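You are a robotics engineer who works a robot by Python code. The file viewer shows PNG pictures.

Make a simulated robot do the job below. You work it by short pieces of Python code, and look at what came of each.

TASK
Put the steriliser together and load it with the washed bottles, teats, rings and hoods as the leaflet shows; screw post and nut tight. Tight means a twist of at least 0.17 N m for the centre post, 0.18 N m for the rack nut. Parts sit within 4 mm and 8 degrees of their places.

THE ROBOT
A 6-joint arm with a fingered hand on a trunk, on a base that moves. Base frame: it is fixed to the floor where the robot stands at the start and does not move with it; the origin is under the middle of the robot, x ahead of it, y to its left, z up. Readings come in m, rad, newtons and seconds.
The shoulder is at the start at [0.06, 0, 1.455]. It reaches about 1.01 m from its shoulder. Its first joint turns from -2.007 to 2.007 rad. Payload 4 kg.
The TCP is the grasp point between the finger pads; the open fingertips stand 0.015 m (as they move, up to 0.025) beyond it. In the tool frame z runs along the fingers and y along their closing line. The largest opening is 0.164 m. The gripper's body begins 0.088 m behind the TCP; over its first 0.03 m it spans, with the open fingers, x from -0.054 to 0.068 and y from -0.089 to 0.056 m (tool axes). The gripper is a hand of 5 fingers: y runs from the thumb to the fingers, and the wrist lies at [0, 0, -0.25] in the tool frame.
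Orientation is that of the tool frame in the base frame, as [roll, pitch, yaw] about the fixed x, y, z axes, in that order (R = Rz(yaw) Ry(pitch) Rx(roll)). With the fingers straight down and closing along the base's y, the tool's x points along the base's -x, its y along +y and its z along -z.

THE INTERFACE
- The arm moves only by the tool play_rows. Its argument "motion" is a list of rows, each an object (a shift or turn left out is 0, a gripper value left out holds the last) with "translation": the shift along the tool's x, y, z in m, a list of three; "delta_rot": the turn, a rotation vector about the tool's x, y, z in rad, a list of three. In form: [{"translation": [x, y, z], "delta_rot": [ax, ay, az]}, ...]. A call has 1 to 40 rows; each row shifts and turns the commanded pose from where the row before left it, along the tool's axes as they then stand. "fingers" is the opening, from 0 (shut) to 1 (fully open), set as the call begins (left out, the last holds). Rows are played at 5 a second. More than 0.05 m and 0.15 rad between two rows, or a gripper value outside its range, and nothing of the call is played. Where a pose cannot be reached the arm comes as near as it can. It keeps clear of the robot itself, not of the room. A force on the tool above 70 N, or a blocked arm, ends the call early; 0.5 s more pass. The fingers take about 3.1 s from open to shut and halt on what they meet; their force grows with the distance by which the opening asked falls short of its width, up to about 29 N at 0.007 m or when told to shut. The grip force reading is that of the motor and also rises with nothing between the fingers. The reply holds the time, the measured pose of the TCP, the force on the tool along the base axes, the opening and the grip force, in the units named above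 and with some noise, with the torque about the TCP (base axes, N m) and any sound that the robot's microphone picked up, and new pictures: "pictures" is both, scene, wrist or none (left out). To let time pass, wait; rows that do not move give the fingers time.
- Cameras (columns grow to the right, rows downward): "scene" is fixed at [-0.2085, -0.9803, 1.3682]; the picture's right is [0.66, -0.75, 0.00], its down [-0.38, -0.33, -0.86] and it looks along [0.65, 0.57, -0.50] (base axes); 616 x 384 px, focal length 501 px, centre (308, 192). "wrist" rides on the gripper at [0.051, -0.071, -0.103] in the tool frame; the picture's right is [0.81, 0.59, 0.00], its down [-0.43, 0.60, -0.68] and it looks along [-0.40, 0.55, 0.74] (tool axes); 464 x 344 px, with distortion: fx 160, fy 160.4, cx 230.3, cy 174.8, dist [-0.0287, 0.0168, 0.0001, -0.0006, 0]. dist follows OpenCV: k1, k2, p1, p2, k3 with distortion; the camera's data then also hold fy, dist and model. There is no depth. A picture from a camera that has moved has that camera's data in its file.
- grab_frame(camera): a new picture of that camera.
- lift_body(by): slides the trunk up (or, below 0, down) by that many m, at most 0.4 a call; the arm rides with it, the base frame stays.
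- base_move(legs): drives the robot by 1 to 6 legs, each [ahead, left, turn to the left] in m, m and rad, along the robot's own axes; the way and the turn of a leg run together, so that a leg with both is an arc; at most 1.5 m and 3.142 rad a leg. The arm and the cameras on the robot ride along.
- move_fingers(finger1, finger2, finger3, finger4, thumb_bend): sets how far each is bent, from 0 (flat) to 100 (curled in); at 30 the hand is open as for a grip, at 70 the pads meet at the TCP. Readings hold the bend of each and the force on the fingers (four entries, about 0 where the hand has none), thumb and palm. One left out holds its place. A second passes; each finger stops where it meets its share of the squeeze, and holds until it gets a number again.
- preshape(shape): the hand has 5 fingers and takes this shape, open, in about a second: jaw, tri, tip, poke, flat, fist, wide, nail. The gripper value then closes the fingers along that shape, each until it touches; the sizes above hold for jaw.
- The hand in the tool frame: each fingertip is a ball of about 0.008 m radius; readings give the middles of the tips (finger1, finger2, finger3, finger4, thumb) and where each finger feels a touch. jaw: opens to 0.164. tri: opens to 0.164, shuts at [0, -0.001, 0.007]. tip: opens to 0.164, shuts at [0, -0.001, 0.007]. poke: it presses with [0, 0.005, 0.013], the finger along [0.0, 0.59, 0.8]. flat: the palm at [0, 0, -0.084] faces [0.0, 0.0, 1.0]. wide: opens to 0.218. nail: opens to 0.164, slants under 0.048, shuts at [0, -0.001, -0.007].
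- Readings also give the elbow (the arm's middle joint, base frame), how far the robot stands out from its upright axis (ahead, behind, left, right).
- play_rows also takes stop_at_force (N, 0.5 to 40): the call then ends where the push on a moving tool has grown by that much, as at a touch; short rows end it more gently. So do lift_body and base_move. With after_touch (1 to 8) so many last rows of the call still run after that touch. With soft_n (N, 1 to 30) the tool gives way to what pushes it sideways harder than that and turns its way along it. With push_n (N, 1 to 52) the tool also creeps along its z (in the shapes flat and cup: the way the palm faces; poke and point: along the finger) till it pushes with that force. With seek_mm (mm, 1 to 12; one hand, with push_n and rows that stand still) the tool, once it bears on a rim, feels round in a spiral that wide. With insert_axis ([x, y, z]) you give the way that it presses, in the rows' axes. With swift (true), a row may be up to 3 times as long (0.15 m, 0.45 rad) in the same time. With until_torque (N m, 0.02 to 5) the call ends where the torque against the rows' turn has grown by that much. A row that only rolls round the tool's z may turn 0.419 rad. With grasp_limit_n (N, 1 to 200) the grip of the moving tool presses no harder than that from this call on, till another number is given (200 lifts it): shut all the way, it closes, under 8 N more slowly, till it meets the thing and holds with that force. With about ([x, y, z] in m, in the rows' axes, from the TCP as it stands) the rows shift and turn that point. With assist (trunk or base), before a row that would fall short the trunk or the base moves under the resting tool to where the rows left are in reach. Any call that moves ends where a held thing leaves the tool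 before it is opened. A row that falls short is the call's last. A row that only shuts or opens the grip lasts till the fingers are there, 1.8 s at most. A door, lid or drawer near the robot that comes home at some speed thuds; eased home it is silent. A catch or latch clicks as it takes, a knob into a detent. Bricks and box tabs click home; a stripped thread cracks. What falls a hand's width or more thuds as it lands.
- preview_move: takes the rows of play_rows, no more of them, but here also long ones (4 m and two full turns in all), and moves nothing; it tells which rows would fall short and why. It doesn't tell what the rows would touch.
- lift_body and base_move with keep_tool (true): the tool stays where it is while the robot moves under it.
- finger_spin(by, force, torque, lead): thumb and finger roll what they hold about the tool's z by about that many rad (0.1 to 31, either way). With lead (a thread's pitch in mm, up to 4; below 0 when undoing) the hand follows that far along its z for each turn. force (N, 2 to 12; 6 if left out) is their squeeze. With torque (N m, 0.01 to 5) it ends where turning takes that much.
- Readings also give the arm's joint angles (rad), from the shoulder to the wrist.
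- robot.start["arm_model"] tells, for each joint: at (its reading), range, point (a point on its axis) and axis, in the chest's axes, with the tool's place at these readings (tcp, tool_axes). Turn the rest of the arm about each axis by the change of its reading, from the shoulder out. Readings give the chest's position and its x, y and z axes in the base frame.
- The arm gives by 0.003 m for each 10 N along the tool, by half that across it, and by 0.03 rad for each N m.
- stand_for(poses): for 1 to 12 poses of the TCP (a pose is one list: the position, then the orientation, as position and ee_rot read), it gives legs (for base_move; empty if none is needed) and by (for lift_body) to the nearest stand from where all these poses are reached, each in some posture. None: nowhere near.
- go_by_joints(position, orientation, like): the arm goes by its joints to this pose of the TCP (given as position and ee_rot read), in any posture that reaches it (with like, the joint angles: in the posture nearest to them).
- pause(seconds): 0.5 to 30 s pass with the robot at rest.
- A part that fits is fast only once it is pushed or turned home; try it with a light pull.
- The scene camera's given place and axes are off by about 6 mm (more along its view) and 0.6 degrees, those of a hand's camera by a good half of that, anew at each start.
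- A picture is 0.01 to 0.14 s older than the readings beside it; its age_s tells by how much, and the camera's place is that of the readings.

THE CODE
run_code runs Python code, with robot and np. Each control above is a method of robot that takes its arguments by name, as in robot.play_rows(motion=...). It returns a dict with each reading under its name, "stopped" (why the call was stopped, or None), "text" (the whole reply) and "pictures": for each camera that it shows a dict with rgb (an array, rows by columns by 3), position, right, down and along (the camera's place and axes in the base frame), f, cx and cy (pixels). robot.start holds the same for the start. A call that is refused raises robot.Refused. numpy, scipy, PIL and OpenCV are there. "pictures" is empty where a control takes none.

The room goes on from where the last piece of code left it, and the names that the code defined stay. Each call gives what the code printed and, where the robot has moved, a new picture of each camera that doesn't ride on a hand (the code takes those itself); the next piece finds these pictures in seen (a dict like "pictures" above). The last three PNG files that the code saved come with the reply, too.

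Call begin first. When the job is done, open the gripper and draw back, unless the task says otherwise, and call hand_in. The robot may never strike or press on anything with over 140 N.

Request:
begin()

```text
The code runs in /workdir/runs/start0.
time: 0.0
position: [0.0346, -0.3294, 1.0037]
ee_rot: [-3.142, 0.0, 3.141]
wrist_force: [0.1, 0.7, -0.2]
wrist_torque: [-0.02, 0.0, 0.02]
opening: 0.1641
finger_force: 0.0
shape: jaw
bend: [30.0, 30.0, 30.0, 30.0, 30.0]
finger forces: [0.0, 0.0, 0.0, 0.1, 0.0, 0.0]
fingertips: [[0.0852, -0.0284, 0.0068], [0.0525, 0.0731, 0.0074], [-0.0531, 0.0728, 0.0072], [-0.0853, -0.0283, 0.0073], [-0.0006, -0.09, 0.0067]]
joint angles: [1.646, 0.846, 0.0, 2.295, -1.169, 0.0, -2.049]
elbow: [0.0373, -0.2891, 1.661]
trunk travel left (down, up): [-0.983, 0.007]
robot x, y, heading: [-0.0004, -0.0017, 0.0]
stands out: [0.308, 0.308, 0.308, 0.428]
chest position: [0.0003, -0.0007, 1.4545]
chest axes: [[1.0, 0.0, 0.0005], [0.0, 1.0, 0.0009], [-0.0005, -0.0009, 1.0]]
at 0 s; pictures: scene
```

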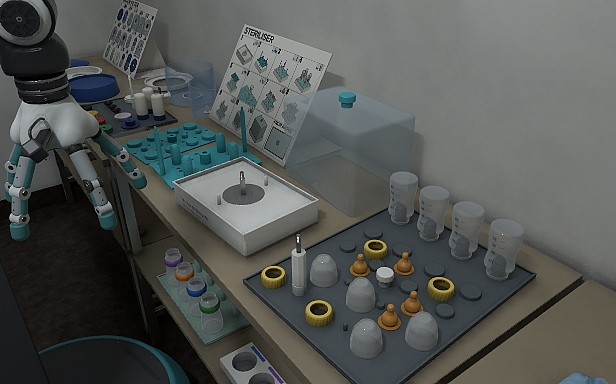

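```python
import cv2, json
from PIL import Image
print({k:v for k,v in robot.start.items() if k not in('pictures','text')})
p=robot.start['pictures']
for k in p: print(k,{a:b for a,b in p[k].items() if a!='rgb'})
def save(im,name,s=1):
    if s!=1: im=cv2.resize(im,None,fx=s,fy=s,interpolation=cv2.INTER_CUBIC)
    Image.fromarray(im).save(name)
save(p['scene']['rgb'],'s.png',3)
w=robot.grab_frame(camera='wrist')
print(w.keys())
print(w['text'])
print({a:b for a,b in w['pictures']['wrist'].items() if a!='rgb'})
save(w['pictures']['wrist']['rgb'],'w.png',2)
```

```text
{'stopped': None, 'time': 0.0, 'position': [0.0346, -0.3294, 1.0037], 'ee_rot': [-3.142, 0.0, 3.141], 'wrist_force': [0.1, 0.7, -0.2], 'wrist_torque': [-0.02, 0.0, 0.02], 'opening': 0.1641, 'finger_force': 0.0, 'shape': 'jaw', 'bend': [30.0, 30.0, 30.0, 30.0, 30.0], 'finger forces': [0.0, 0.0, 0.0, 0.1, 0.0, 0.0], 'fingertips': [[0.0852, -0.0284, 0.0068], [0.0525, 0.0731, 0.0074], [-0.0531, 0.0728, 0.0072], [-0.0853, -0.0283, 0.0073], [-0.0006, -0.09, 0.0067]], 'joint angles': [1.646, 0.846, 0.0, 2.295, -1.169, 0.0, -2.049], 'elbow': [0.0373, -0.2891, 1.661], 'trunk travel left (down, up)': [-0.983, 0.007], 'robot x, y, heading': [-0.0004, -0.0017, 0.0], 'stands out': [0.308, 0.308, 0.308, 0.428], 'chest position': [0.0003, -0.0007, 1.4545], 'chest axes': [[1.0, 0.0, 0.0005], [0.0, 1.0, 0.0009], [-0.0005, -0.0009, 1.0]], 'arm_model': {'at': [1.64672, 0.84683, 0.0, 2.29493, -1.16902, 0.0, -2.04849], 'range': [[-1.95477, 1.95477], [-0.31416, 2.70526], [0.0, 0.0], [0.03491, 2.56563], [-2.86234, 2.86234], [-1.41372, 1.41372], [-3.00197, 3.00197]], 'point': [[0.0606, 0.0013, -0.0997], [0.0607, 0.0014, 0.0003], [0.0547, -0.0776, 0.0705], [0.0388, -0.2877, 0.2051], [0.0358, -0.3266, 0.0757], [0.0356, -0.3269, -0.1991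], [0.0356, -0.327, -0.2691]], 'axis': [[-0.0005, -0.0009, -1.0], [0.9971, -0.0758, -0.0004], [0.0, 0.0, 0.0], [0.9971, -0.0758, -0.0004], [-0.0005, -0.0009, -1.0], [0.4596, 0.8881, -0.001], [-0.0004, -0.0009, -1.0]], 'slides': [False, False, False, False, False, False, False], 'tcp': [0.0355, -0.3271, -0.4492], 'tool_axes': [[-1.0, -0.0001, 0.0004], [-0.0001, 1.0, -0.0009], [-0.0004, -0.0009, -1.0]]}}
scene {'position': array([-0.2085, -0.9803,  1.3682]), 'right': array([ 0.6577, -0.7533,  0.    ]), 'down': array([-0.3788, -0.3308, -0.8643]), 'along': array([ 0.6511,  0.5685, -0.5029]), 'f': 501.0, 'cx': 308.0, 'cy': 192.0, 'age_s': 0.03}
wrist {'position': array([-0.0165, -0.4   ,  1.1074]), 'right': array([-8.092e-01,  5.876e-01,  4.000e-04]), 'down': array([0.432 , 0.5942, 0.6785]), 'along': array([ 0.3985,  0.5492, -0.7346]), 'f': 160.0, 'cx': 230.3, 'cy': 174.8, 'fy': 160.4, 'dist': array([-0.0287,  0.0168,  0.0001, -0.0006,  0.    ]), 'model': 'radial', 'age_s': 0.04}
dict_keys(['stopped', 'text', 'taken', 'pictures'])
taken
{'position': array([-0.0165, -0.4   ,  1.1074]), 'right': array([-8.092e-01,  5.876e-01,  4.000e-04]), 'down': array([0.432 , 0.5942, 0.6785]), 'along': array([ 0.3985,  0.5492, -0.7346]), 'f': 160.0, 'cx': 230.3, 'cy': 174.8, 'fy': 160.4, 'dist': array([-0.0287,  0.0168,  0.0001, -0.0006,  0.    ]), 'model': 'radial', 'age_s': 0.04}
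at 0 s; pictures: s.png, w.png
```

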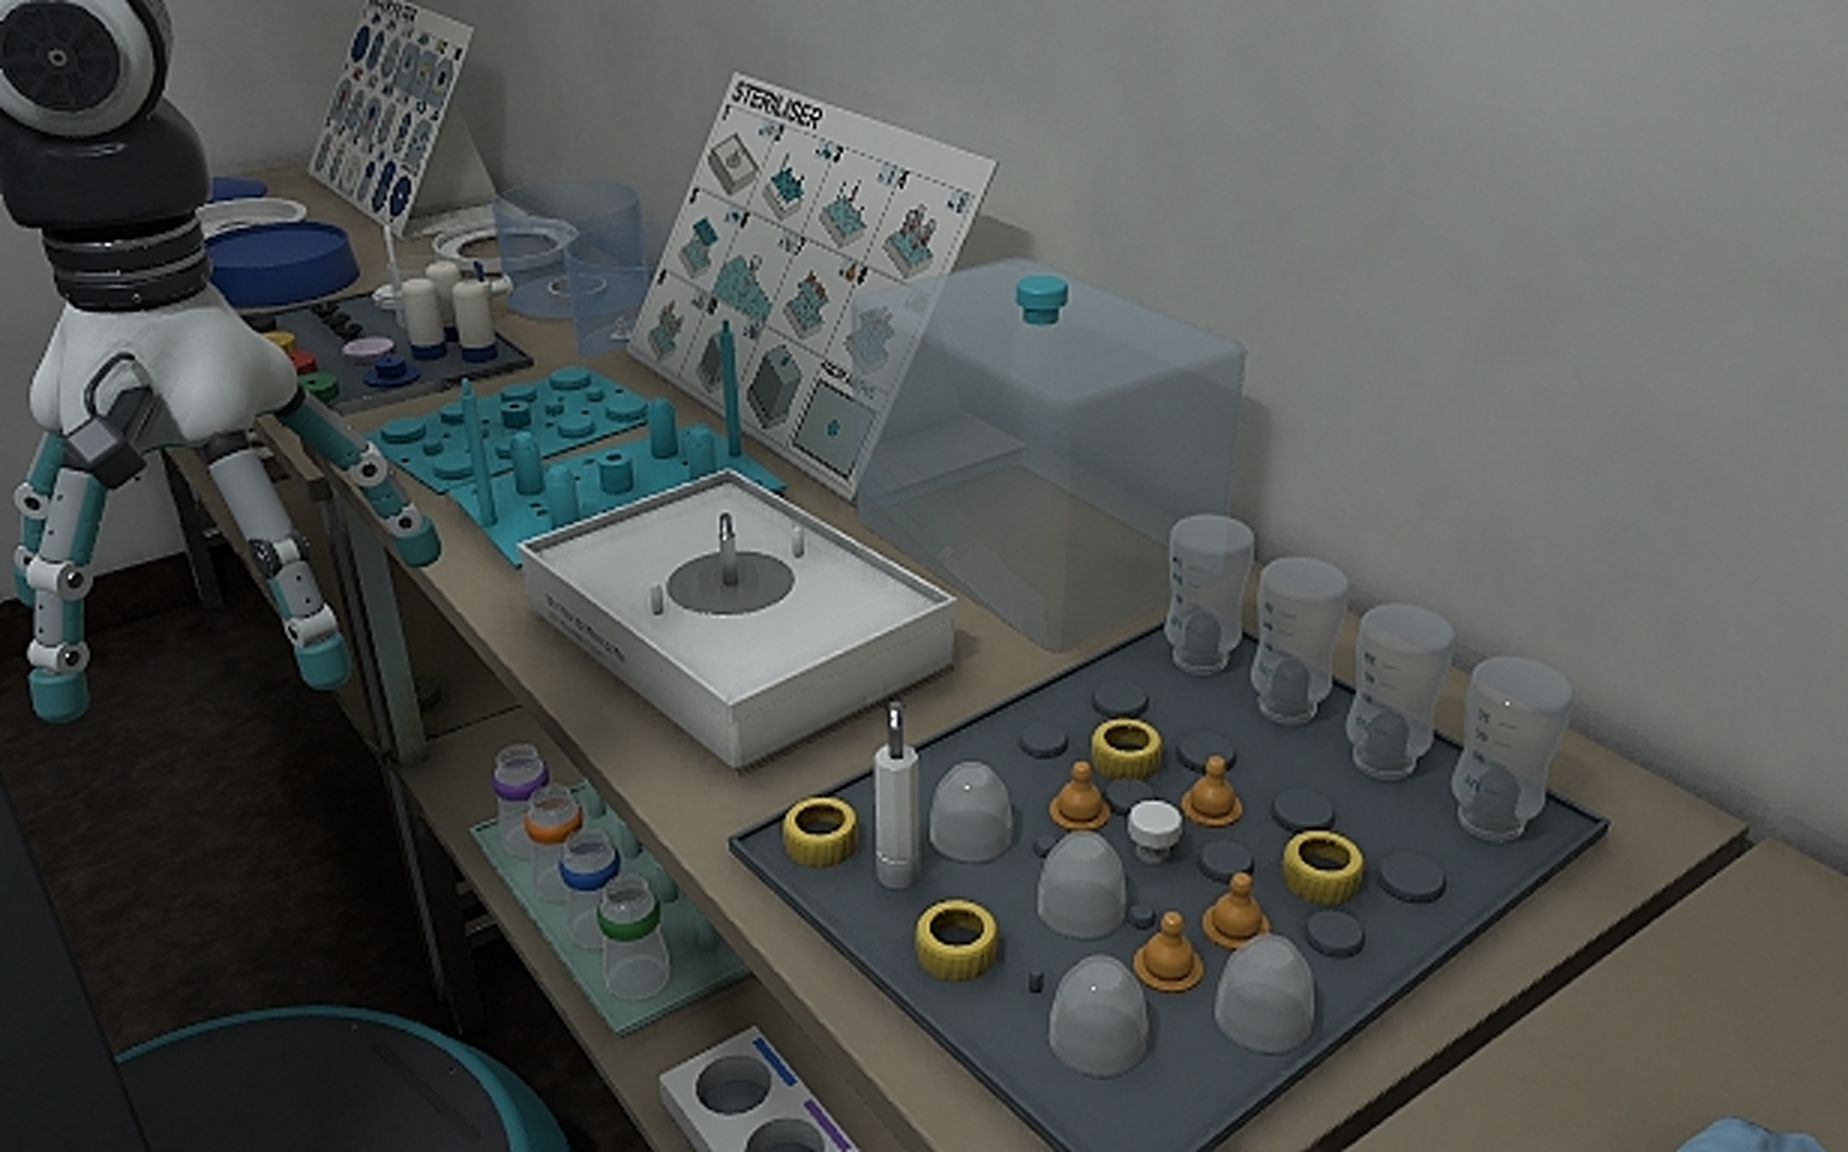

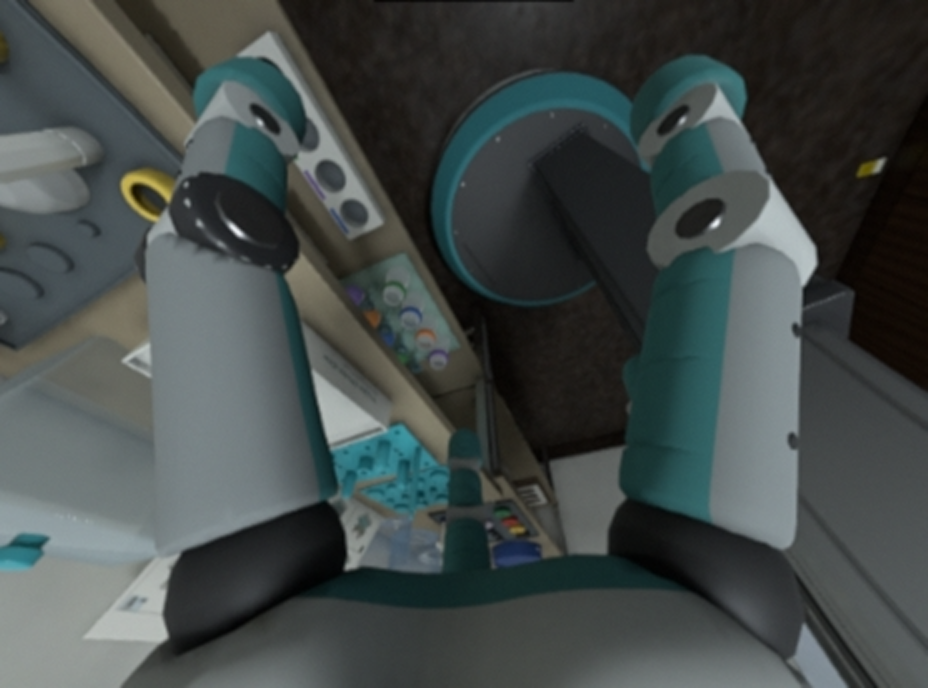

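```python
from scipy.spatial.transform import Rotation as Rot
import time
SC=p['scene']
def ray(c,u,v):
    if 'dist' in c:
        K=np.array([[c['f'],0,c['cx']],[0,c['fy'],c['cy']],[0,0,1]])
        x,y=cv2.undistortPointsIter(np.array([[[u,v]]],float),K,np.array(c['dist']),None,None,(3,50,1e-9))[0,0]
    else: x,y=(u-c['cx'])/c['f'],(v-c['cy'])/c['f']
    d=c['along']+x*c['right']+y*c['down']
    return np.array(c['position']),d/np.linalg.norm(d)
def onz(c,u,v,z):
    o,d=ray(c,u,v); return o+d*(z-o[2])/d[2]
def proj(c,P):
    P=np.atleast_2d(P)-c['position']
    X=np.stack([P@c['right'],P@c['down'],P@c['along']],1)
    x=X[:,0]/X[:,2];y=X[:,1]/X[:,2]
    if 'dist' in c:
        k1,k2,p1,p2,k3=c['dist'];r2=x*x+y*y
        f=1+k1*r2+k2*r2*r2+k3*r2**3
        x,y=x*f+2*p1*x*y+p2*(r2+2*x*x),y*f+p1*(r2+2*y*y)+2*p2*x*y
    return np.stack([c['f']*x+c['cx'],c.get('fy',c['f'])*y+c['cy']],1).squeeze()
def tri(*obs):
    A=np.zeros((3,3));b=np.zeros(3);rs=[]
    for c,u,v in obs:
        o,d=ray(c,u,v);M=np.eye(3)-np.outer(d,d);A+=M;b+=M@o;rs.append((o,M))
    P=np.linalg.solve(A,b)
    return P,[round(float(np.linalg.norm(M@(P-o))),4) for o,M in rs]
np.set_printoptions(precision=4,suppress=True,linewidth=150)
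W0=w['pictures']['wrist']
print(tri((SC,819/3,817/3),(W0,150/2,195/2)))
print(tri((SC,1041/3,290/3),(W0,10/2,555/2)))
print(tri((SC,858/3,510/3),(W0,125/2,358/2)))
for z in (0.75,0.8,0.85):
    print(z,[onz(SC,u/3,v/3,z) for u,v in [(731,845),(1607,825),(738,768),(955,668),(630,355),(853,497)]])
```

```text
(array([ 0.2609, -0.4883,  0.8105]), [0.003, 0.003])
(array([ 0.6345, -0.3575,  0.9967]), [0.0031, 0.0031])
(array([ 0.3705, -0.4135,  0.9165]), [0.0249, 0.0249])
0.75 [array([ 0.2605, -0.4106,  0.75  ]), array([ 0.6404, -0.8163,  0.75  ]), array([ 0.317 , -0.3559,  0.75  ]), array([ 0.505 , -0.3878,  0.75  ]), array([0.7425, 0.2773, 0.75  ]), array([ 0.6563, -0.1405,  0.75  ])]
0.8 [array([ 0.2225, -0.4567,  0.8   ]), array([ 0.5718, -0.8296,  0.8   ]), array([ 0.2745, -0.4064,  0.8   ]), array([ 0.4473, -0.4357,  0.8   ]), array([0.6656, 0.1756, 0.8   ]), array([ 0.5863, -0.2084,  0.8   ])]
0.85 [array([ 0.1846, -0.5027,  0.85  ]), array([ 0.5031, -0.8428,  0.85  ]), array([ 0.232 , -0.4569,  0.85  ]), array([ 0.3896, -0.4836,  0.85  ]), array([0.5887, 0.0738, 0.85  ]), array([ 0.5164, -0.2763,  0.85  ])]
at 0 s; pictures: none, as the robot has not moved
```

```python
import datetime; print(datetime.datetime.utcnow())
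last=robot.start
def RR(r): return Rot.from_euler('xyz',r['ee_rot']).as_matrix()
def PP(r): return np.array(r['position'])
def brief(r,extra=()):
    print('t',r['time'],'stop',r['stopped'],'pos',r['position'],'rot',r['ee_rot'],'F',r['wrist_force'],'T',r['wrist_torque'],'op',r['opening'],'gf',r['finger_force'],*[f"{k}:{r.get(k)}" for k in extra])
def call(name,**k):
    global last
    r=getattr(robot,name)(**k)
    if 'position' in r: last=r
    return r
def Rdown(yaw=0):
    # yaw=0: tool x=-X, y=+Y ; yaw about base z (deg)
    return Rot.from_euler('z',yaw,degrees=True).as_matrix()@np.diag([-1.,1,-1])
def mkrows(P0,R0,P1,R1,step=0.03,astep=0.12):
    rv=Rot.from_matrix(R0.T@R1).as_rotvec()
    n=int(max(1,np.ceil(np.linalg.norm(P1-P0)/step),np.ceil(np.linalg.norm(rv)/astep)))
    rows=[];R=R0.copy();dR=Rot.from_rotvec(rv/n).as_matrix()
    for i in range(n):
        rows.append({'translation':(R.T@(P1-P0)/n).tolist(),'delta_rot':(rv/n).tolist()});R=R@dR
    return rows
ZERO={'translation':[0,0,0],'delta_rot':[0,0,0]}
def goto(P=None,R=None,step=0.03,astep=0.12,check=True,quiet=False,**k):
    P0,R0=PP(last),RR(last)
    P=P0 if P is None else np.array(P,float); R=R0 if R is None else R
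    rows=mkrows(P0,R0,P,R,step,astep)
    for i in range(0,len(rows),40):
        r=call('play_rows',motion=rows[i:i+40],**k)
        if r['stopped']: break
    e=np.linalg.norm(PP(r)-P);ea=np.linalg.norm(Rot.from_matrix(RR(r).T@R).as_rotvec())
    if not quiet or r['stopped']: brief(r)
    if check and (r['stopped'] or e>0.006 or ea>0.04):
        print(r['text']); raise RuntimeError(f'goto off {e:.4f} {ea:.3f}')
    return r
def prev(P,R):
    P0,R0=PP(last),RR(last)
    r=robot.preview_move(motion=mkrows(P0,R0,np.array(P,float),R,0.08,0.3)); print(r['text'])
def wr():
    return robot.grab_frame(camera='wrist')['pictures']['wrist']
def sc():
    return robot.grab_frame(camera='scene')['pictures']['scene']
print([onz(SC,u/3,v/3,.79) for u,v in [(400,525),(920,1150),(1745,830),(1310,1150)]])
goto([0.05,-0.33,1.2],Rdown(0))
r=call('preshape',shape='wide');print(r['text'])
a=wr();save(a['rgb'],'w.png',2)
```

```text
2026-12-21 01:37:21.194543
[array([0.3222, 0.0482, 0.79  ]), array([ 0.1418, -0.672 ,  0.79  ]), array([ 0.6347, -0.8902,  0.79  ]), array([ 0.2603, -0.8077,  0.79  ])]
t 3.3 stop None pos [0.0455, -0.3282, 1.1336] rot [-3.138, -0.039, 3.13] F [-0.5, 0.2, 0.3] T [0.04, 0.02, -0.01] op 0.1641 gf 0.2
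time: 3.3
position: [0.0455, -0.3282, 1.1336]
ee_rot: [-3.138, -0.039, 3.13]
wrist_force: [-0.5, 0.2, 0.3]
wrist_torque: [0.04, 0.02, -0.01]
opening: 0.1641
finger_force: 0.2
shape: jaw
bend: [30.0, 30.0, 30.0, 30.0, 30.0]
finger forces: [0.1, 0.0, 0.1, 0.0, 0.0, 0.1]
fingertips: [[0.0852, -0.0284, 0.0068], [0.0525, 0.0731, 0.0074], [-0.0531, 0.0728, 0.0072], [-0.0853, -0.0283, 0.0073], [-0.0006, -0.09, 0.0067]]
joint angles: [1.58, 0.412, 0.0, 2.45, -0.145, 0.276, -2.997]
elbow: [0.0608, -0.1771, 1.7602]
out of reach, approached as far as the arm can: row 5 (row 5: joint 6 at its end (1 is at the shoulder); short by 0.011 m and 0.035 rad)
joints allow a turn about the tool's z of: [5.934, 0.0]
trunk travel left (down, up): [-0.983, 0.007]
robot x, y, heading: [-0.0004, -0.0017, 0.0]
stands out: [0.308, 0.308, 0.308, 0.427]
chest position: [-0.0008, 0.0004, 1.4549]
chest axes: [[1.0, 0.0, 0.0004], [0.0, 1.0, 0.0005], [-0.0004, -0.0005, 1.0]]
Traceback (most recent call last):
  File "code3", line 44, in <module>
    goto([0.05,-0.33,1.2],Rdown(0))
    ~~~~^^^^^^^^^^^^^^^^^^^^^^^^^^^
  File "code3", line 34, in goto
    print(r['text']); raise RuntimeError(f'goto off {e:.4f} {ea:.3f}')
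                      ^^^^^^^^^^^^^^^^^^^^^^^^^^^^^^^^^^^^^^^^^^^^^^^^
RuntimeError: goto off 0.0666 0.041
at 3 s; pictures: scene
```

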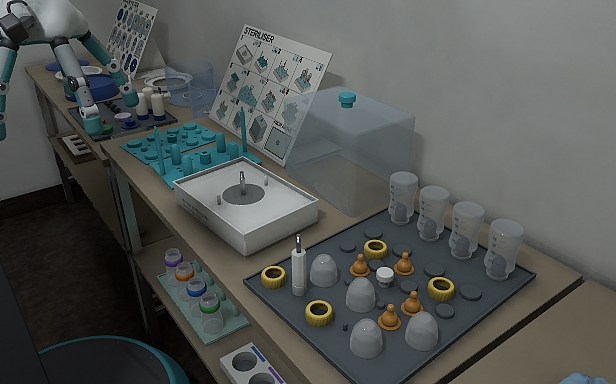

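```python
AM=robot.start['arm_model']
q0=np.array(AM['at']);RNG=np.array(AM['range']);PT=np.array(AM['point']);AX=np.array(AM['axis'])
def fk(q,chest=None):
    R=np.eye(3);t=np.zeros(3);pts=[]
    for i in range(7):
        pts.append(R@PT[i]+t)
        if i==2: continue
        Ri=Rot.from_rotvec(AX[i]/np.linalg.norm(AX[i])*(q[i]-q0[i])).as_matrix()
        t=t+R@(PT[i]-Ri@PT[i]);R=R@Ri
    c=last if chest is None else chest
    C=np.array(c['chest axes']).T;o=np.array(c['chest position'])
    return o+C@(R@np.array(AM['tcp'])+t),C@R@np.array(AM['tool_axes']).T,[o+C@x for x in pts]
from scipy.optimize import least_squares
IDX=[0,1,3,4,5,6]
def ik(P,R,seed=None,chest=None):
    s=np.array(last['joint angles'] if seed is None else seed,float)
    def f(x):
        q=np.zeros(7);q[IDX]=x;p_,R_,_=fk(q,chest)
        return np.r_[p_-P,0.3*Rot.from_matrix(R_.T@R).as_rotvec()]
    s=np.clip(s[IDX],RNG[IDX,0]+1e-3,RNG[IDX,1]-1e-3)
    o=least_squares(f,s,bounds=(RNG[IDX,0],RNG[IDX,1]))
    q=np.zeros(7);q[IDX]=o.x
    return q,round(float(np.linalg.norm(o.fun)),4)
print(fk(last['joint angles'])[:2],last['position'])
for P in [(0.25,-0.5,0.82),(0.38,-0.3,0.87),(0.38,-0.3,1.1),(0.38,-0.3,1.2),(0.55,-0.7,0.9),(0.55,-0.7,1.1),(0.45,0.1,0.82),(0.62,-0.36,1.0),(0.62,-0.36,1.25)]:
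    print(P,ik(np.array(P),Rdown(0),[0.7,1.2,0,1.7,0,0.4,-0.7]),ik(np.array(P),Rdown(0),[0.7,1.2,0,1.7,0,-0.4,-2.7]))
```

```text
(array([ 0.0469, -0.3258,  1.1354]), array([[-0.9991,  0.0141, -0.0395],
       [ 0.0144,  0.9999, -0.0066],
       [ 0.0394, -0.0072, -0.9992]])) [0.0455, -0.3282, 1.1336]
(0.25, -0.5, 0.82) (array([ 1.2084,  1.524 ,  0.    ,  1.2481,  0.0006,  0.37  , -2.7796]), 0.0) (array([ 1.2084,  1.524 ,  0.    ,  1.2481,  0.0006,  0.37  , -2.7796]), 0.0)
(0.38, -0.3, 0.87) (array([ 0.7556,  1.2889,  0.    ,  1.7247,  0.0025,  0.1284, -2.3288]), 0.0) (array([ 0.7556,  1.2889,  0.    ,  1.7247,  0.0025,  0.1284, -2.3288]), 0.0)
(0.38, -0.3, 1.1) (array([ 0.7558,  0.6671,  0.    ,  2.0806,  0.0009,  0.3944, -2.3273]), 0.0) (array([ 0.7558,  0.6671,  0.    ,  2.0806,  0.0009,  0.3944, -2.3273]), 0.0)
(0.38, -0.3, 1.2) (array([ 0.7559,  0.4201,  0.    ,  2.1209,  0.0006,  0.6011, -2.3271]), 0.0) (array([ 0.7559,  0.4201,  0.    ,  2.1209,  0.0006,  0.6011, -2.3271]), 0.0)
(0.55, -0.7, 0.9) (array([ 0.961 ,  1.8323,  0.    ,  0.2059,  0.0004,  0.8792, -2.5319]), 0.1187) (array([ 0.961 ,  1.8322,  0.    ,  0.206 ,  0.0004,  0.8792, -2.5319]), 0.1187)
(0.55, -0.7, 1.1) (array([ 0.9611,  1.5934,  0.    ,  0.2059,  0.0003,  1.1794, -2.5319]), 0.0786) (array([ 0.9611,  1.5934,  0.    ,  0.2059,  0.0003,  1.1794, -2.5319]), 0.0786)
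(0.45, 0.1, 0.82) (array([-0.2468,  1.4095,  0.    ,  1.7099,  0.0144,  0.0222, -1.3383]), 0.0) (array([-0.2468,  1.4095,  0.    ,  1.7099,  0.0144,  0.0222, -1.3383]), 0.0)
(0.62, -0.36, 1.0) (array([ 0.5734,  1.3181,  0.    ,  1.0299,  0.0006,  0.794 , -2.1445]), 0.0) (array([ 0.5734,  1.3181,  0.    ,  1.0299,  0.0006,  0.794 , -2.1445]), 0.0)
(0.62, -0.36, 1.25) (array([ 0.5735,  0.8572,  0.    ,  1.2058,  0.0005,  1.079 , -2.1445]), 0.0) (array([ 0.5735,  0.8572,  0.    ,  1.2058,  0.0005,  1.079 , -2.1445]), 0.0)
at 3 s; pictures: none, as the robot has not moved
```

```python
goto([0.15,-0.38,1.15],Rdown(-30))
goto([0.40,-0.25,1.17],Rdown(-68))
goto([0.45,-0.02,1.15],Rdown(-68))
print(last['joint angles'])
r=call('preshape',shape='wide');print(r['text'])
a=wr();save(a['rgb'],'w.png',2)
```

```text
t 4.9 stop None pos [0.1524, -0.379, 1.1502] rot [-3.138, 0.004, 2.621] F [0.2, -0.6, 0.1] T [-0.06, -0.02, -0.01] op 0.1641 gf 0.0
t 8.2 stop None pos [0.3992, -0.2499, 1.1712] rot [3.14, 0.002, 1.951] F [0.1, -0.1, 0.0] T [0.03, 0.0, -0.01] op 0.1641 gf 0.1
t 10.8 stop None pos [0.4496, -0.0185, 1.1506] rot [3.141, -0.005, 1.959] F [0.6, 0.6, -0.4] T [-0.03, 0.01, -0.02] op 0.1641 gf 0.1
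[0.056, 0.452, 0.0, 2.271, 0.014, 0.421, -0.459]
time: 11.7
position: [0.4496, -0.0186, 1.1506]
ee_rot: [-3.141, -0.004, 1.963]
wrist_force: [-0.2, 0.3, -0.4]
wrist_torque: [0.01, -0.01, 0.02]
opening: 0.2176
finger_force: 0.0
shape: wide
bend: [0.0, 0.0, 0.0, 0.0, 0.0]
finger forces: [0.0, 0.0, 0.0, 0.0, 0.0, 0.0]
fingertips: [[0.112, -0.0357, -0.011], [0.069, 0.0952, -0.0112], [-0.0695, 0.0954, -0.0111], [-0.1119, -0.0358, -0.0107], [0.0005, -0.1178, -0.0133]]
joint angles: [0.056, 0.452, 0.0, 2.271, 0.014, 0.421, -0.459]
elbow: [0.2497, -0.0118, 1.7558]
trunk travel left (down, up): [-0.983, 0.007]
robot x, y, heading: [-0.0004, -0.0017, 0.0]
stands out: [0.576, 0.308, 0.308, 0.308]
chest position: [0.0009, 0.0009, 1.4541]
chest axes: [[1.0, 0.0, -0.0012], [0.0, 1.0, -0.0007], [0.0012, 0.0007, 1.0]]
at 12 s; pictures: scene, w.png
```

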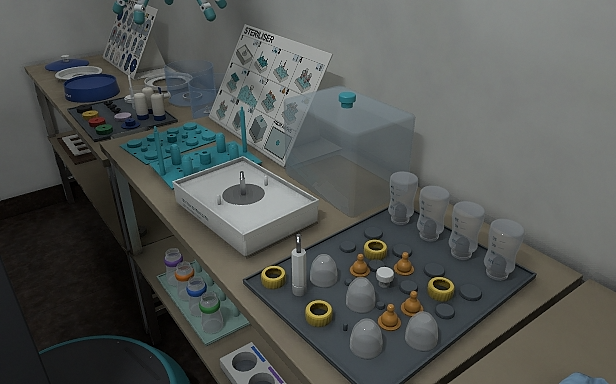

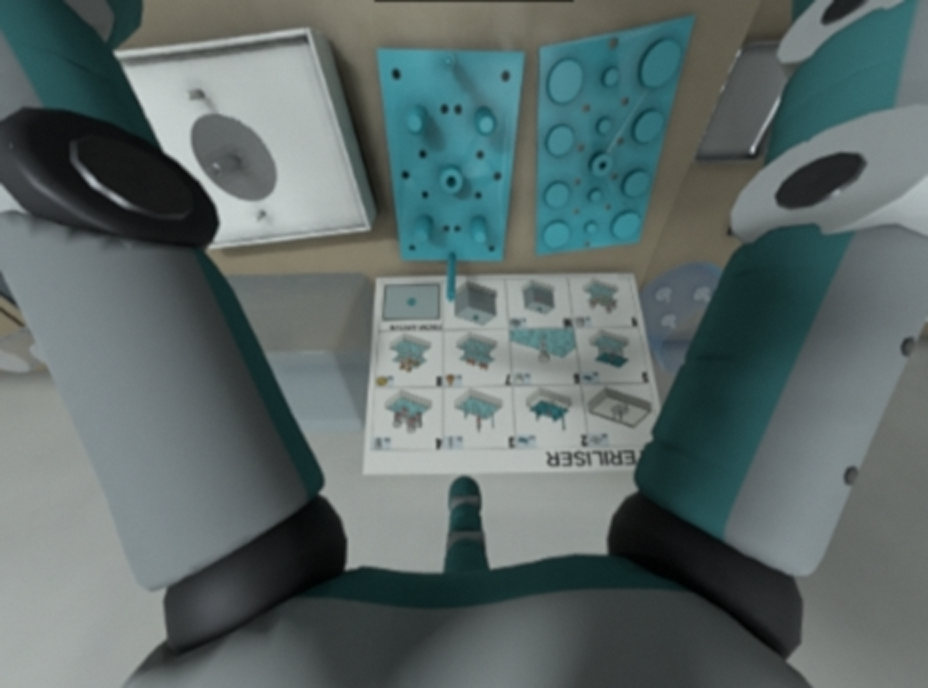

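```python
A1=a
for n,s_,w_ in [('LB',(628,355),(633,274)),('RB',(853,497),(377,277)),('RT',(997,161),(362,473)),('stud',(727,516),(215,163)),('post far',(726,322),(451,299)),('post near',(467,380),(449,62)),('basecorner',(731,471),(375,215)),('basecorner2',(519,546),(310,29)),('uprack hub',(515,405),(601,162)),('lowhub',(616,458),(451,182))]:
    print(n,tri((SC,s_[0]/3,s_[1]/3),(A1,w_[0]/2,w_[1]/2)))
```

```text
LB (array([0.6947, 0.221 , 0.7781]), [0.0024, 0.0024])
RB (array([ 0.595 , -0.1952,  0.7892]), [0.0043, 0.0043])
RT (array([ 0.7408, -0.2284,  1.0481]), [0.0015, 0.0015])
stud (array([ 0.3881, -0.2703,  0.8791]), [0.0072, 0.0072])
post far (array([ 0.5842, -0.0638,  0.9152]), [0.003, 0.003])
post near (array([ 0.3668, -0.0082,  0.9177]), [0.003, 0.003])
basecorner (array([ 0.4956, -0.1474,  0.8317]), [0.0114, 0.0114])
basecorner2 (array([ 0.3149, -0.1293,  0.8377]), [0.0027, 0.0027])
uprack hub (array([0.503 , 0.1492, 0.8057]), [0.005, 0.005])
lowhub (array([ 0.4759, -0.0371,  0.8203]), [0.0028, 0.0028])
at 12 s; pictures: none, as the robot has not moved
```

```python
ims=[]
for s in ['fist','flat','nail','tip']:
    r=call('preshape',shape=s);print(s,r['fingertips'],r['bend'])
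    ims.append(wr()['rgb'])
save(np.vstack([np.hstack(ims[:2]),np.hstack(ims[2:])]),'w.png',1.5)
```

```text
fist [[0.0061, -0.0089, -0.0102], [-0.0009, -0.0018, -0.009], [-0.0061, -0.013, -0.0108], [0.0044, -0.0186, -0.012], [-0.0004, 0.0133, -0.0252]] [76.0, 79.0, 80.0, 78.0, 92.0]
flat [[0.0259, -0.004, 0.015], [0.0128, 0.0236, 0.0153], [-0.0139, 0.0173, 0.0141], [-0.0185, -0.0035, 0.0133], [-0.0002, 0.026, -0.0097]] [58.0, 58.0, 59.0, 62.0, 82.0]
nail [[0.1091, -0.0351, -0.0073], [0.0517, 0.0711, 0.0079], [-0.0517, 0.0712, 0.0076], [-0.1099, -0.0355, -0.0085], [0.0001, -0.0885, 0.0086]] [9.0, 31.0, 31.0, 6.0, 31.0]
tip [[0.1104, -0.0351, -0.0075], [0.0515, 0.0711, 0.0071], [-0.0528, 0.074, 0.0068], [-0.1122, -0.0357, -0.011], [-0.0004, -0.0898, 0.0075]] [0.0, 30.0, 30.0, 0.0, 30.0]
at 16 s; pictures: scene, w.png
```

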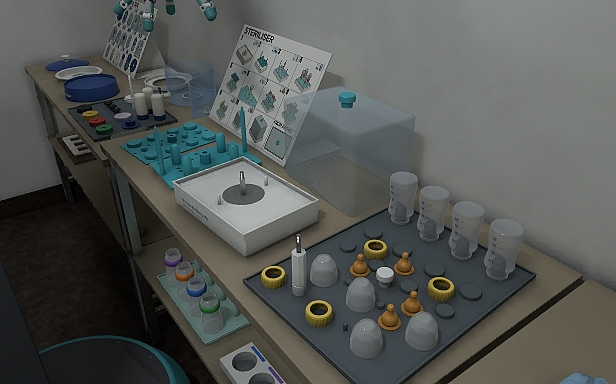

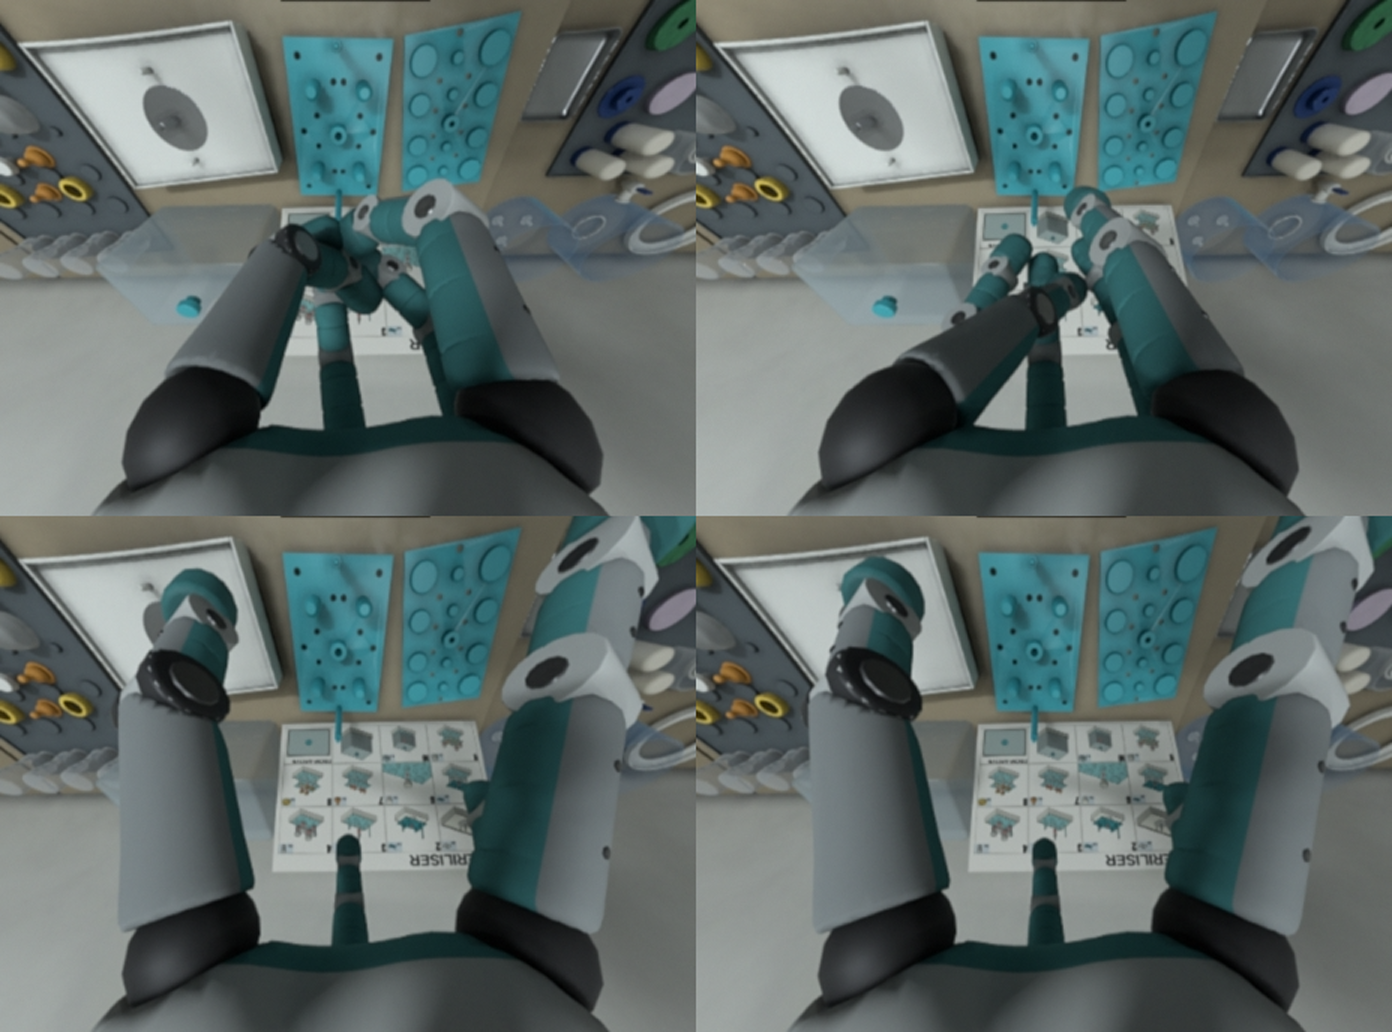

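```python
call('preshape',shape='fist')
LB=np.array([0.693,0.218,0.785]);RB=np.array([0.595,-0.195,0.785]);RT=np.array([0.741,-0.229,1.048])
LU=(RB-LB)/np.linalg.norm(RB-LB);LV=RT-RB;LV-=LU*(LV@LU);print(np.linalg.norm(LV),np.linalg.norm(RB-LB));LV/=np.linalg.norm(LV);LN=np.cross(LU,LV);print(LU,LV,LN)
CAM=np.array([0.051,-0.071,-0.103])
def Rtilt(az,t):
    # camera looks toward azimuth az; tool tilted by t toward az
    ax=np.array([np.sin(np.radians(az)),-np.cos(np.radians(az)),0])
    return Rot.from_rotvec(ax*np.radians(t)).as_matrix()@Rdown(az-54)
def lpose(u,v,d,t):
    R=Rtilt(-13.4,t);C=LB+u*LU+v*LV-d*R[:,2];P=C-R@CAM
    return P,R,C
for u in (0.09,0.2,0.33):
  for v,d,t in ((0.18,0.145,55),(0.09,0.15,50),(0.0,0.2,30)):
    P,R,C=lpose(u,v,d,t);print(u,v,P,C,round((P-LB)@LN,3),ik(P,R,[0,0.5,0,2.2,0,-0.4,-0.4]))
```

```text
0.30272199670415506 0.4244679022022749
[-0.2309 -0.973   0.    ] [ 0.4818 -0.1143  0.8688] [-0.8453  0.2006  0.4952]
0.09 0.18 [0.7744 0.1067 1.0371] [0.6434 0.1374 1.0245] 0.034 (array([-0.288 ,  1.218 ,  0.    ,  1.5285,  0.7521, -0.6396, -0.9527]), 0.0)
0.09 0.09 [0.7353 0.1159 0.9604] [0.6038 0.1468 0.9596] 0.031 (array([-0.3141,  1.3454,  0.    ,  1.4859,  0.75  , -0.6244, -0.9008]), 0.0)
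0.09 0.0 [0.6988 0.1246 0.9127] [0.5749 0.1536 0.9582] 0.04 (array([-0.2859,  1.3548,  0.    ,  1.4096,  1.2355, -0.2651, -1.3919]), 0.0)
0.2 0.18 [ 0.749  -0.0004  1.0371] [0.618  0.0304 1.0245] 0.034 (array([-0.0923,  1.1637,  0.    ,  1.6922,  0.4214, -0.6944, -0.7671]), 0.0)
0.2 0.09 [0.7099 0.0089 0.9604] [0.5784 0.0397 0.9596] 0.031 (array([-0.1109,  1.2994,  0.    ,  1.6509,  0.4144, -0.6958, -0.7259]), 0.0)
0.2 0.0 [0.6734 0.0176 0.9127] [0.5495 0.0466 0.9582] 0.04 (array([-0.0909,  1.3018,  0.    ,  1.5778,  0.5932, -0.2872, -0.9178]), 0.0)
0.33 0.18 [ 0.719  -0.1269  1.0371] [ 0.588  -0.0961  1.0245] 0.034 (array([ 0.1754,  1.1401,  0.    ,  1.7747,  0.0701, -0.7346, -0.6452]), 0.0)
0.33 0.09 [ 0.6799 -0.1176  0.9604] [ 0.5484 -0.0867  0.9596] 0.031 (array([ 0.1717,  1.2812,  0.    ,  1.7336,  0.0686, -0.7472, -0.6372]), 0.0)
0.33 0.0 [ 0.6434 -0.1089  0.9127] [ 0.5195 -0.0799  0.9582] 0.04 (array([ 0.1756,  1.2797,  0.    ,  1.6612,  0.0866, -0.3244, -0.659 ]), 0.0)
at 18 s; pictures: scene
```

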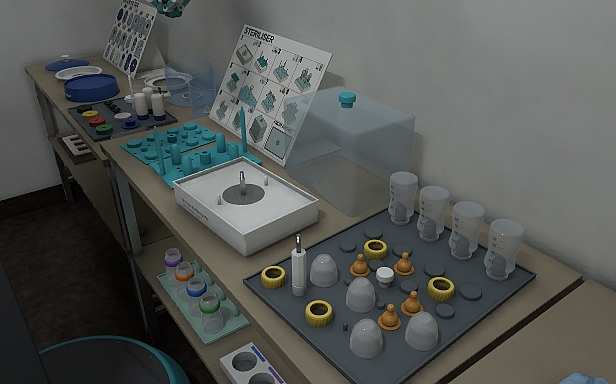

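```python
def gj(P,R,like=None):
    k={} if like is None else {'like':list(map(float,like))}
    r=call('go_by_joints',position=list(map(float,P)),orientation=Rot.from_matrix(R).as_euler('xyz').tolist(),**k);brief(r,['joint angles']);return r
def wavg(n=4):
    L=[wr() for i in range(n)]
    c=dict(L[0]);c['rgb']=np.mean([x['rgb'] for x in L],0).astype(np.uint8)
    for k in ('position','right','down','along'): c[k]=np.mean([x[k] for x in L],0)
    return c
def rect(c,O,U,V,ur,vr,res):
    us=np.arange(ur[0],ur[1],res);vs=np.arange(vr[1],vr[0],-res)
    uu,vv=np.meshgrid(us,vs)
    X=O+uu.reshape(-1,1)*U+vv.reshape(-1,1)*V
    px=proj(c,X);px[((X-c['position'])@c['along'])<0.01]=-10
    px=px.reshape(uu.shape+(2,)).astype(np.float32)
    return cv2.remap(c['rgb'],px[...,0],px[...,1],cv2.INTER_CUBIC)
P,R,C=lpose(0.2,0.17,0.22,55)
q,e=ik(P,R,[0,0.5,0,2.2,0,-0.4,-0.4])
qa=np.array(last['joint angles'])
for s in np.linspace(0,1,6): print(fk(qa+(q-qa)*s)[0])
gj(P,R,q)
L1=wavg();save(L1['rgb'][::-1,::-1],'w.png',2)
save(rect(L1,LB,LU,LV,(-0.02,0.45),(-0.02,0.33),0.0004),'r.png')
```

```text
[ 0.4491 -0.0185  1.1505]
[ 0.5133 -0.0014  1.1225]
[0.5712 0.0105 1.101 ]
[0.6203 0.0168 1.0856]
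[0.6586 0.0178 1.0759]
[0.6844 0.015  1.0714]
t 20.3 stop None pos [0.6839, 0.0157, 1.0717] rot [2.285, 0.5, 1.73] F [0.2, 0.4, -0.1] T [-0.01, 0.04, 0.02] op 0.0003 gf 0.0 joint angles:[-0.143, 1.014, 0.0, 1.957, 0.433, -0.801, -0.712]
at 20 s; pictures: scene, w.png, r.png
```

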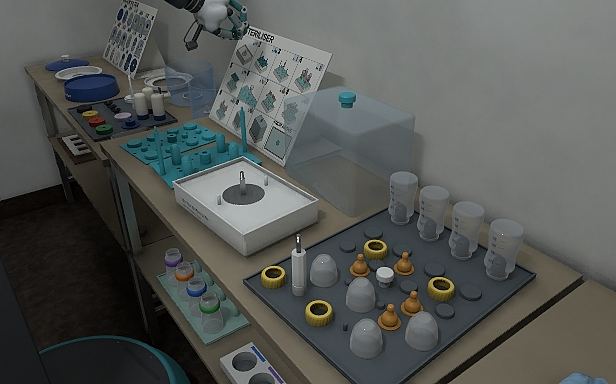

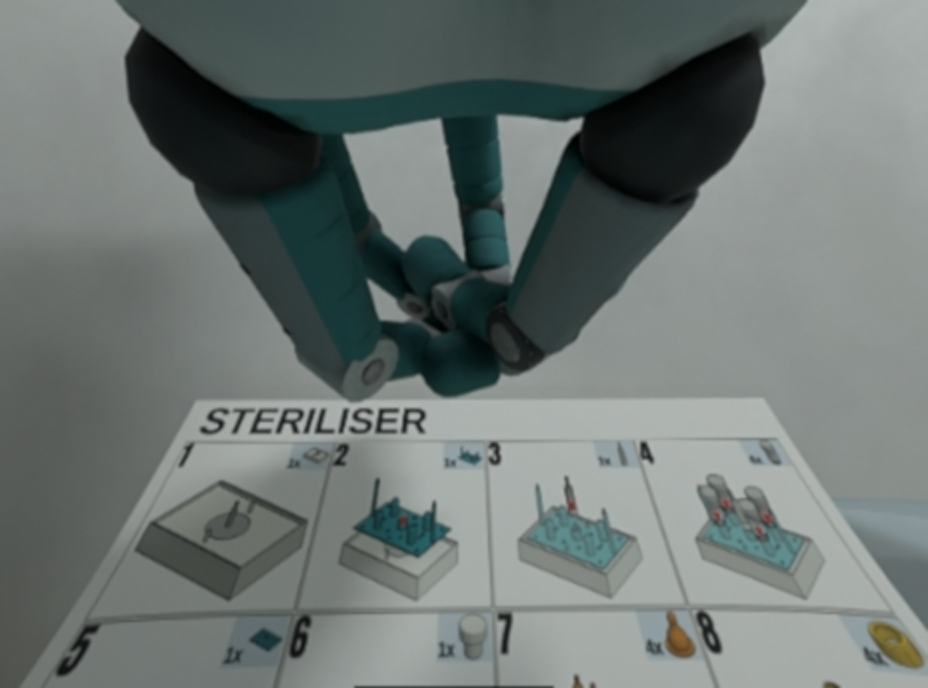

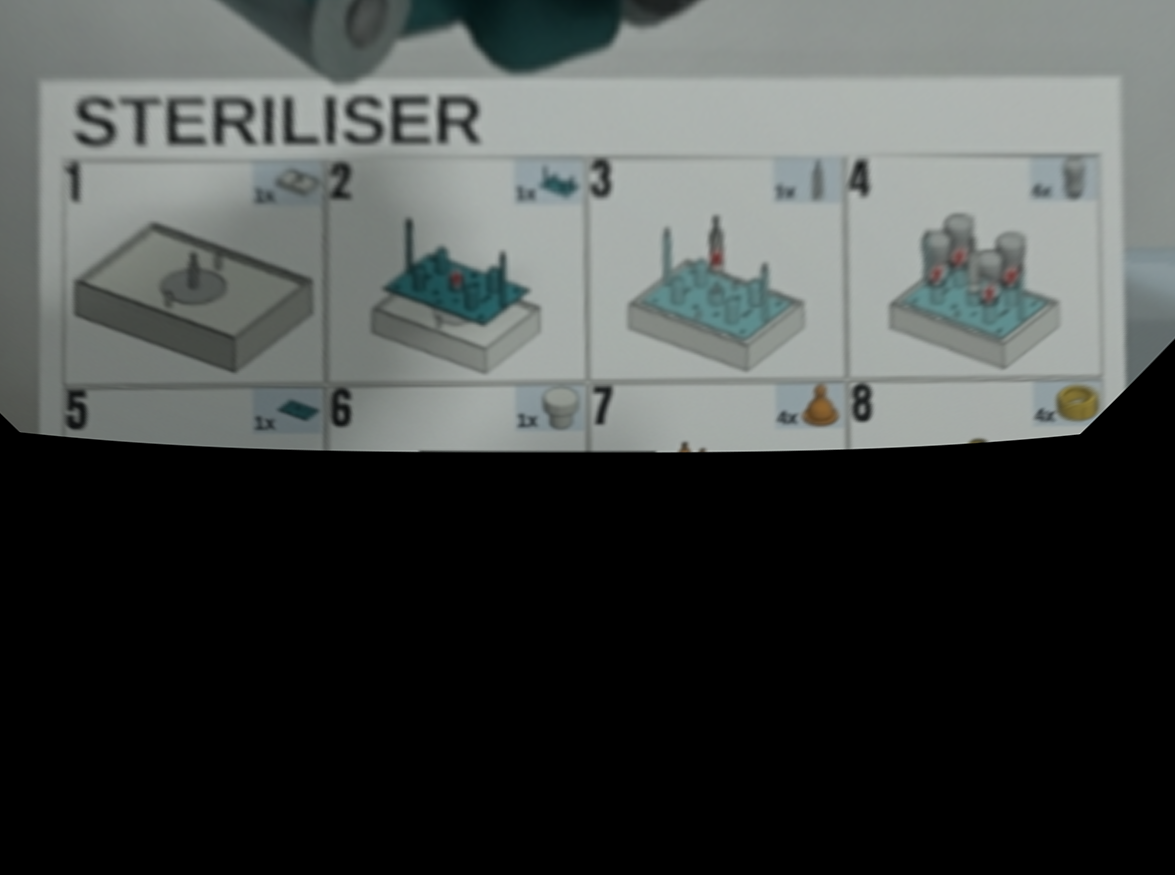

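```python
LS={}
def enh(im):
    f=im.astype(float);b=cv2.GaussianBlur(f,(0,0),4);f=f+0.8*(f-b)
    return np.clip(f*1.4,0,255).astype(np.uint8)
rowsim=[]
for v,d,t,vr in ((0.185,0.15,55,(0.178,0.275)),(0.09,0.155,50,(0.088,0.185)),(0.0,0.205,30,(-0.002,0.095))):
    ims=[]
    us=(0.11,0.31) if v!=0.09 else (0.31,0.11)
    for u in us:
        P,R,C=lpose(u,v,d,t);goto(P,R,stop_at_force=8);LS[u,v]=wavg(5)
    im=np.vstack([enh(rect(LS[u,v],LB,LU,LV,ur,vr,0.00016)) for u,ur in((0.11,(0,0.22)),(0.31,(0.205,0.425)))])
    save(im,f'row{v}.png')
```

```text
t 25.4 stop None pos [0.7688, 0.0876, 1.044] rot [2.286, 0.508, 1.731] F [-0.7, -0.2, -0.4] T [0.01, 0.02, 0.01] op 0.0003 gf 0.1
t 33.8 stop None pos [0.722, -0.1081, 1.0433] rot [2.283, 0.499, 1.733] F [0.4, 0.4, -1.0] T [0.0, 0.0, 0.0] op 0.0003 gf 0.1
t 37.9 stop None pos [0.6804, -0.098, 0.9642] rot [2.372, 0.472, 1.777] F [-0.4, -0.4, -0.2] T [0.01, -0.02, -0.03] op 0.0003 gf 0.1
t 46.5 stop None pos [0.7285, 0.0995, 0.9646] rot [2.376, 0.467, 1.773] F [-0.3, 1.1, -0.7] T [-0.02, 0.02, 0.0] op 0.0003 gf 0.1
t 49.4 stop None pos [0.6911, 0.1051, 0.9153] rot [2.704, 0.298, 1.894] F [-0.5, 0.2, 0.7] T [-0.02, -0.01, 0.01] op 0.0003 gf 0.0
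t 57.9 stop None pos [0.6468, -0.0894, 0.9179] rot [2.702, 0.298, 1.902] F [-0.3, -0.6, 0.3] T [-0.02, -0.01, 0.02] op 0.0003 gf 0.0
at 58 s; pictures: scene, row0.185.png, row0.09.png, row0.0.png
```

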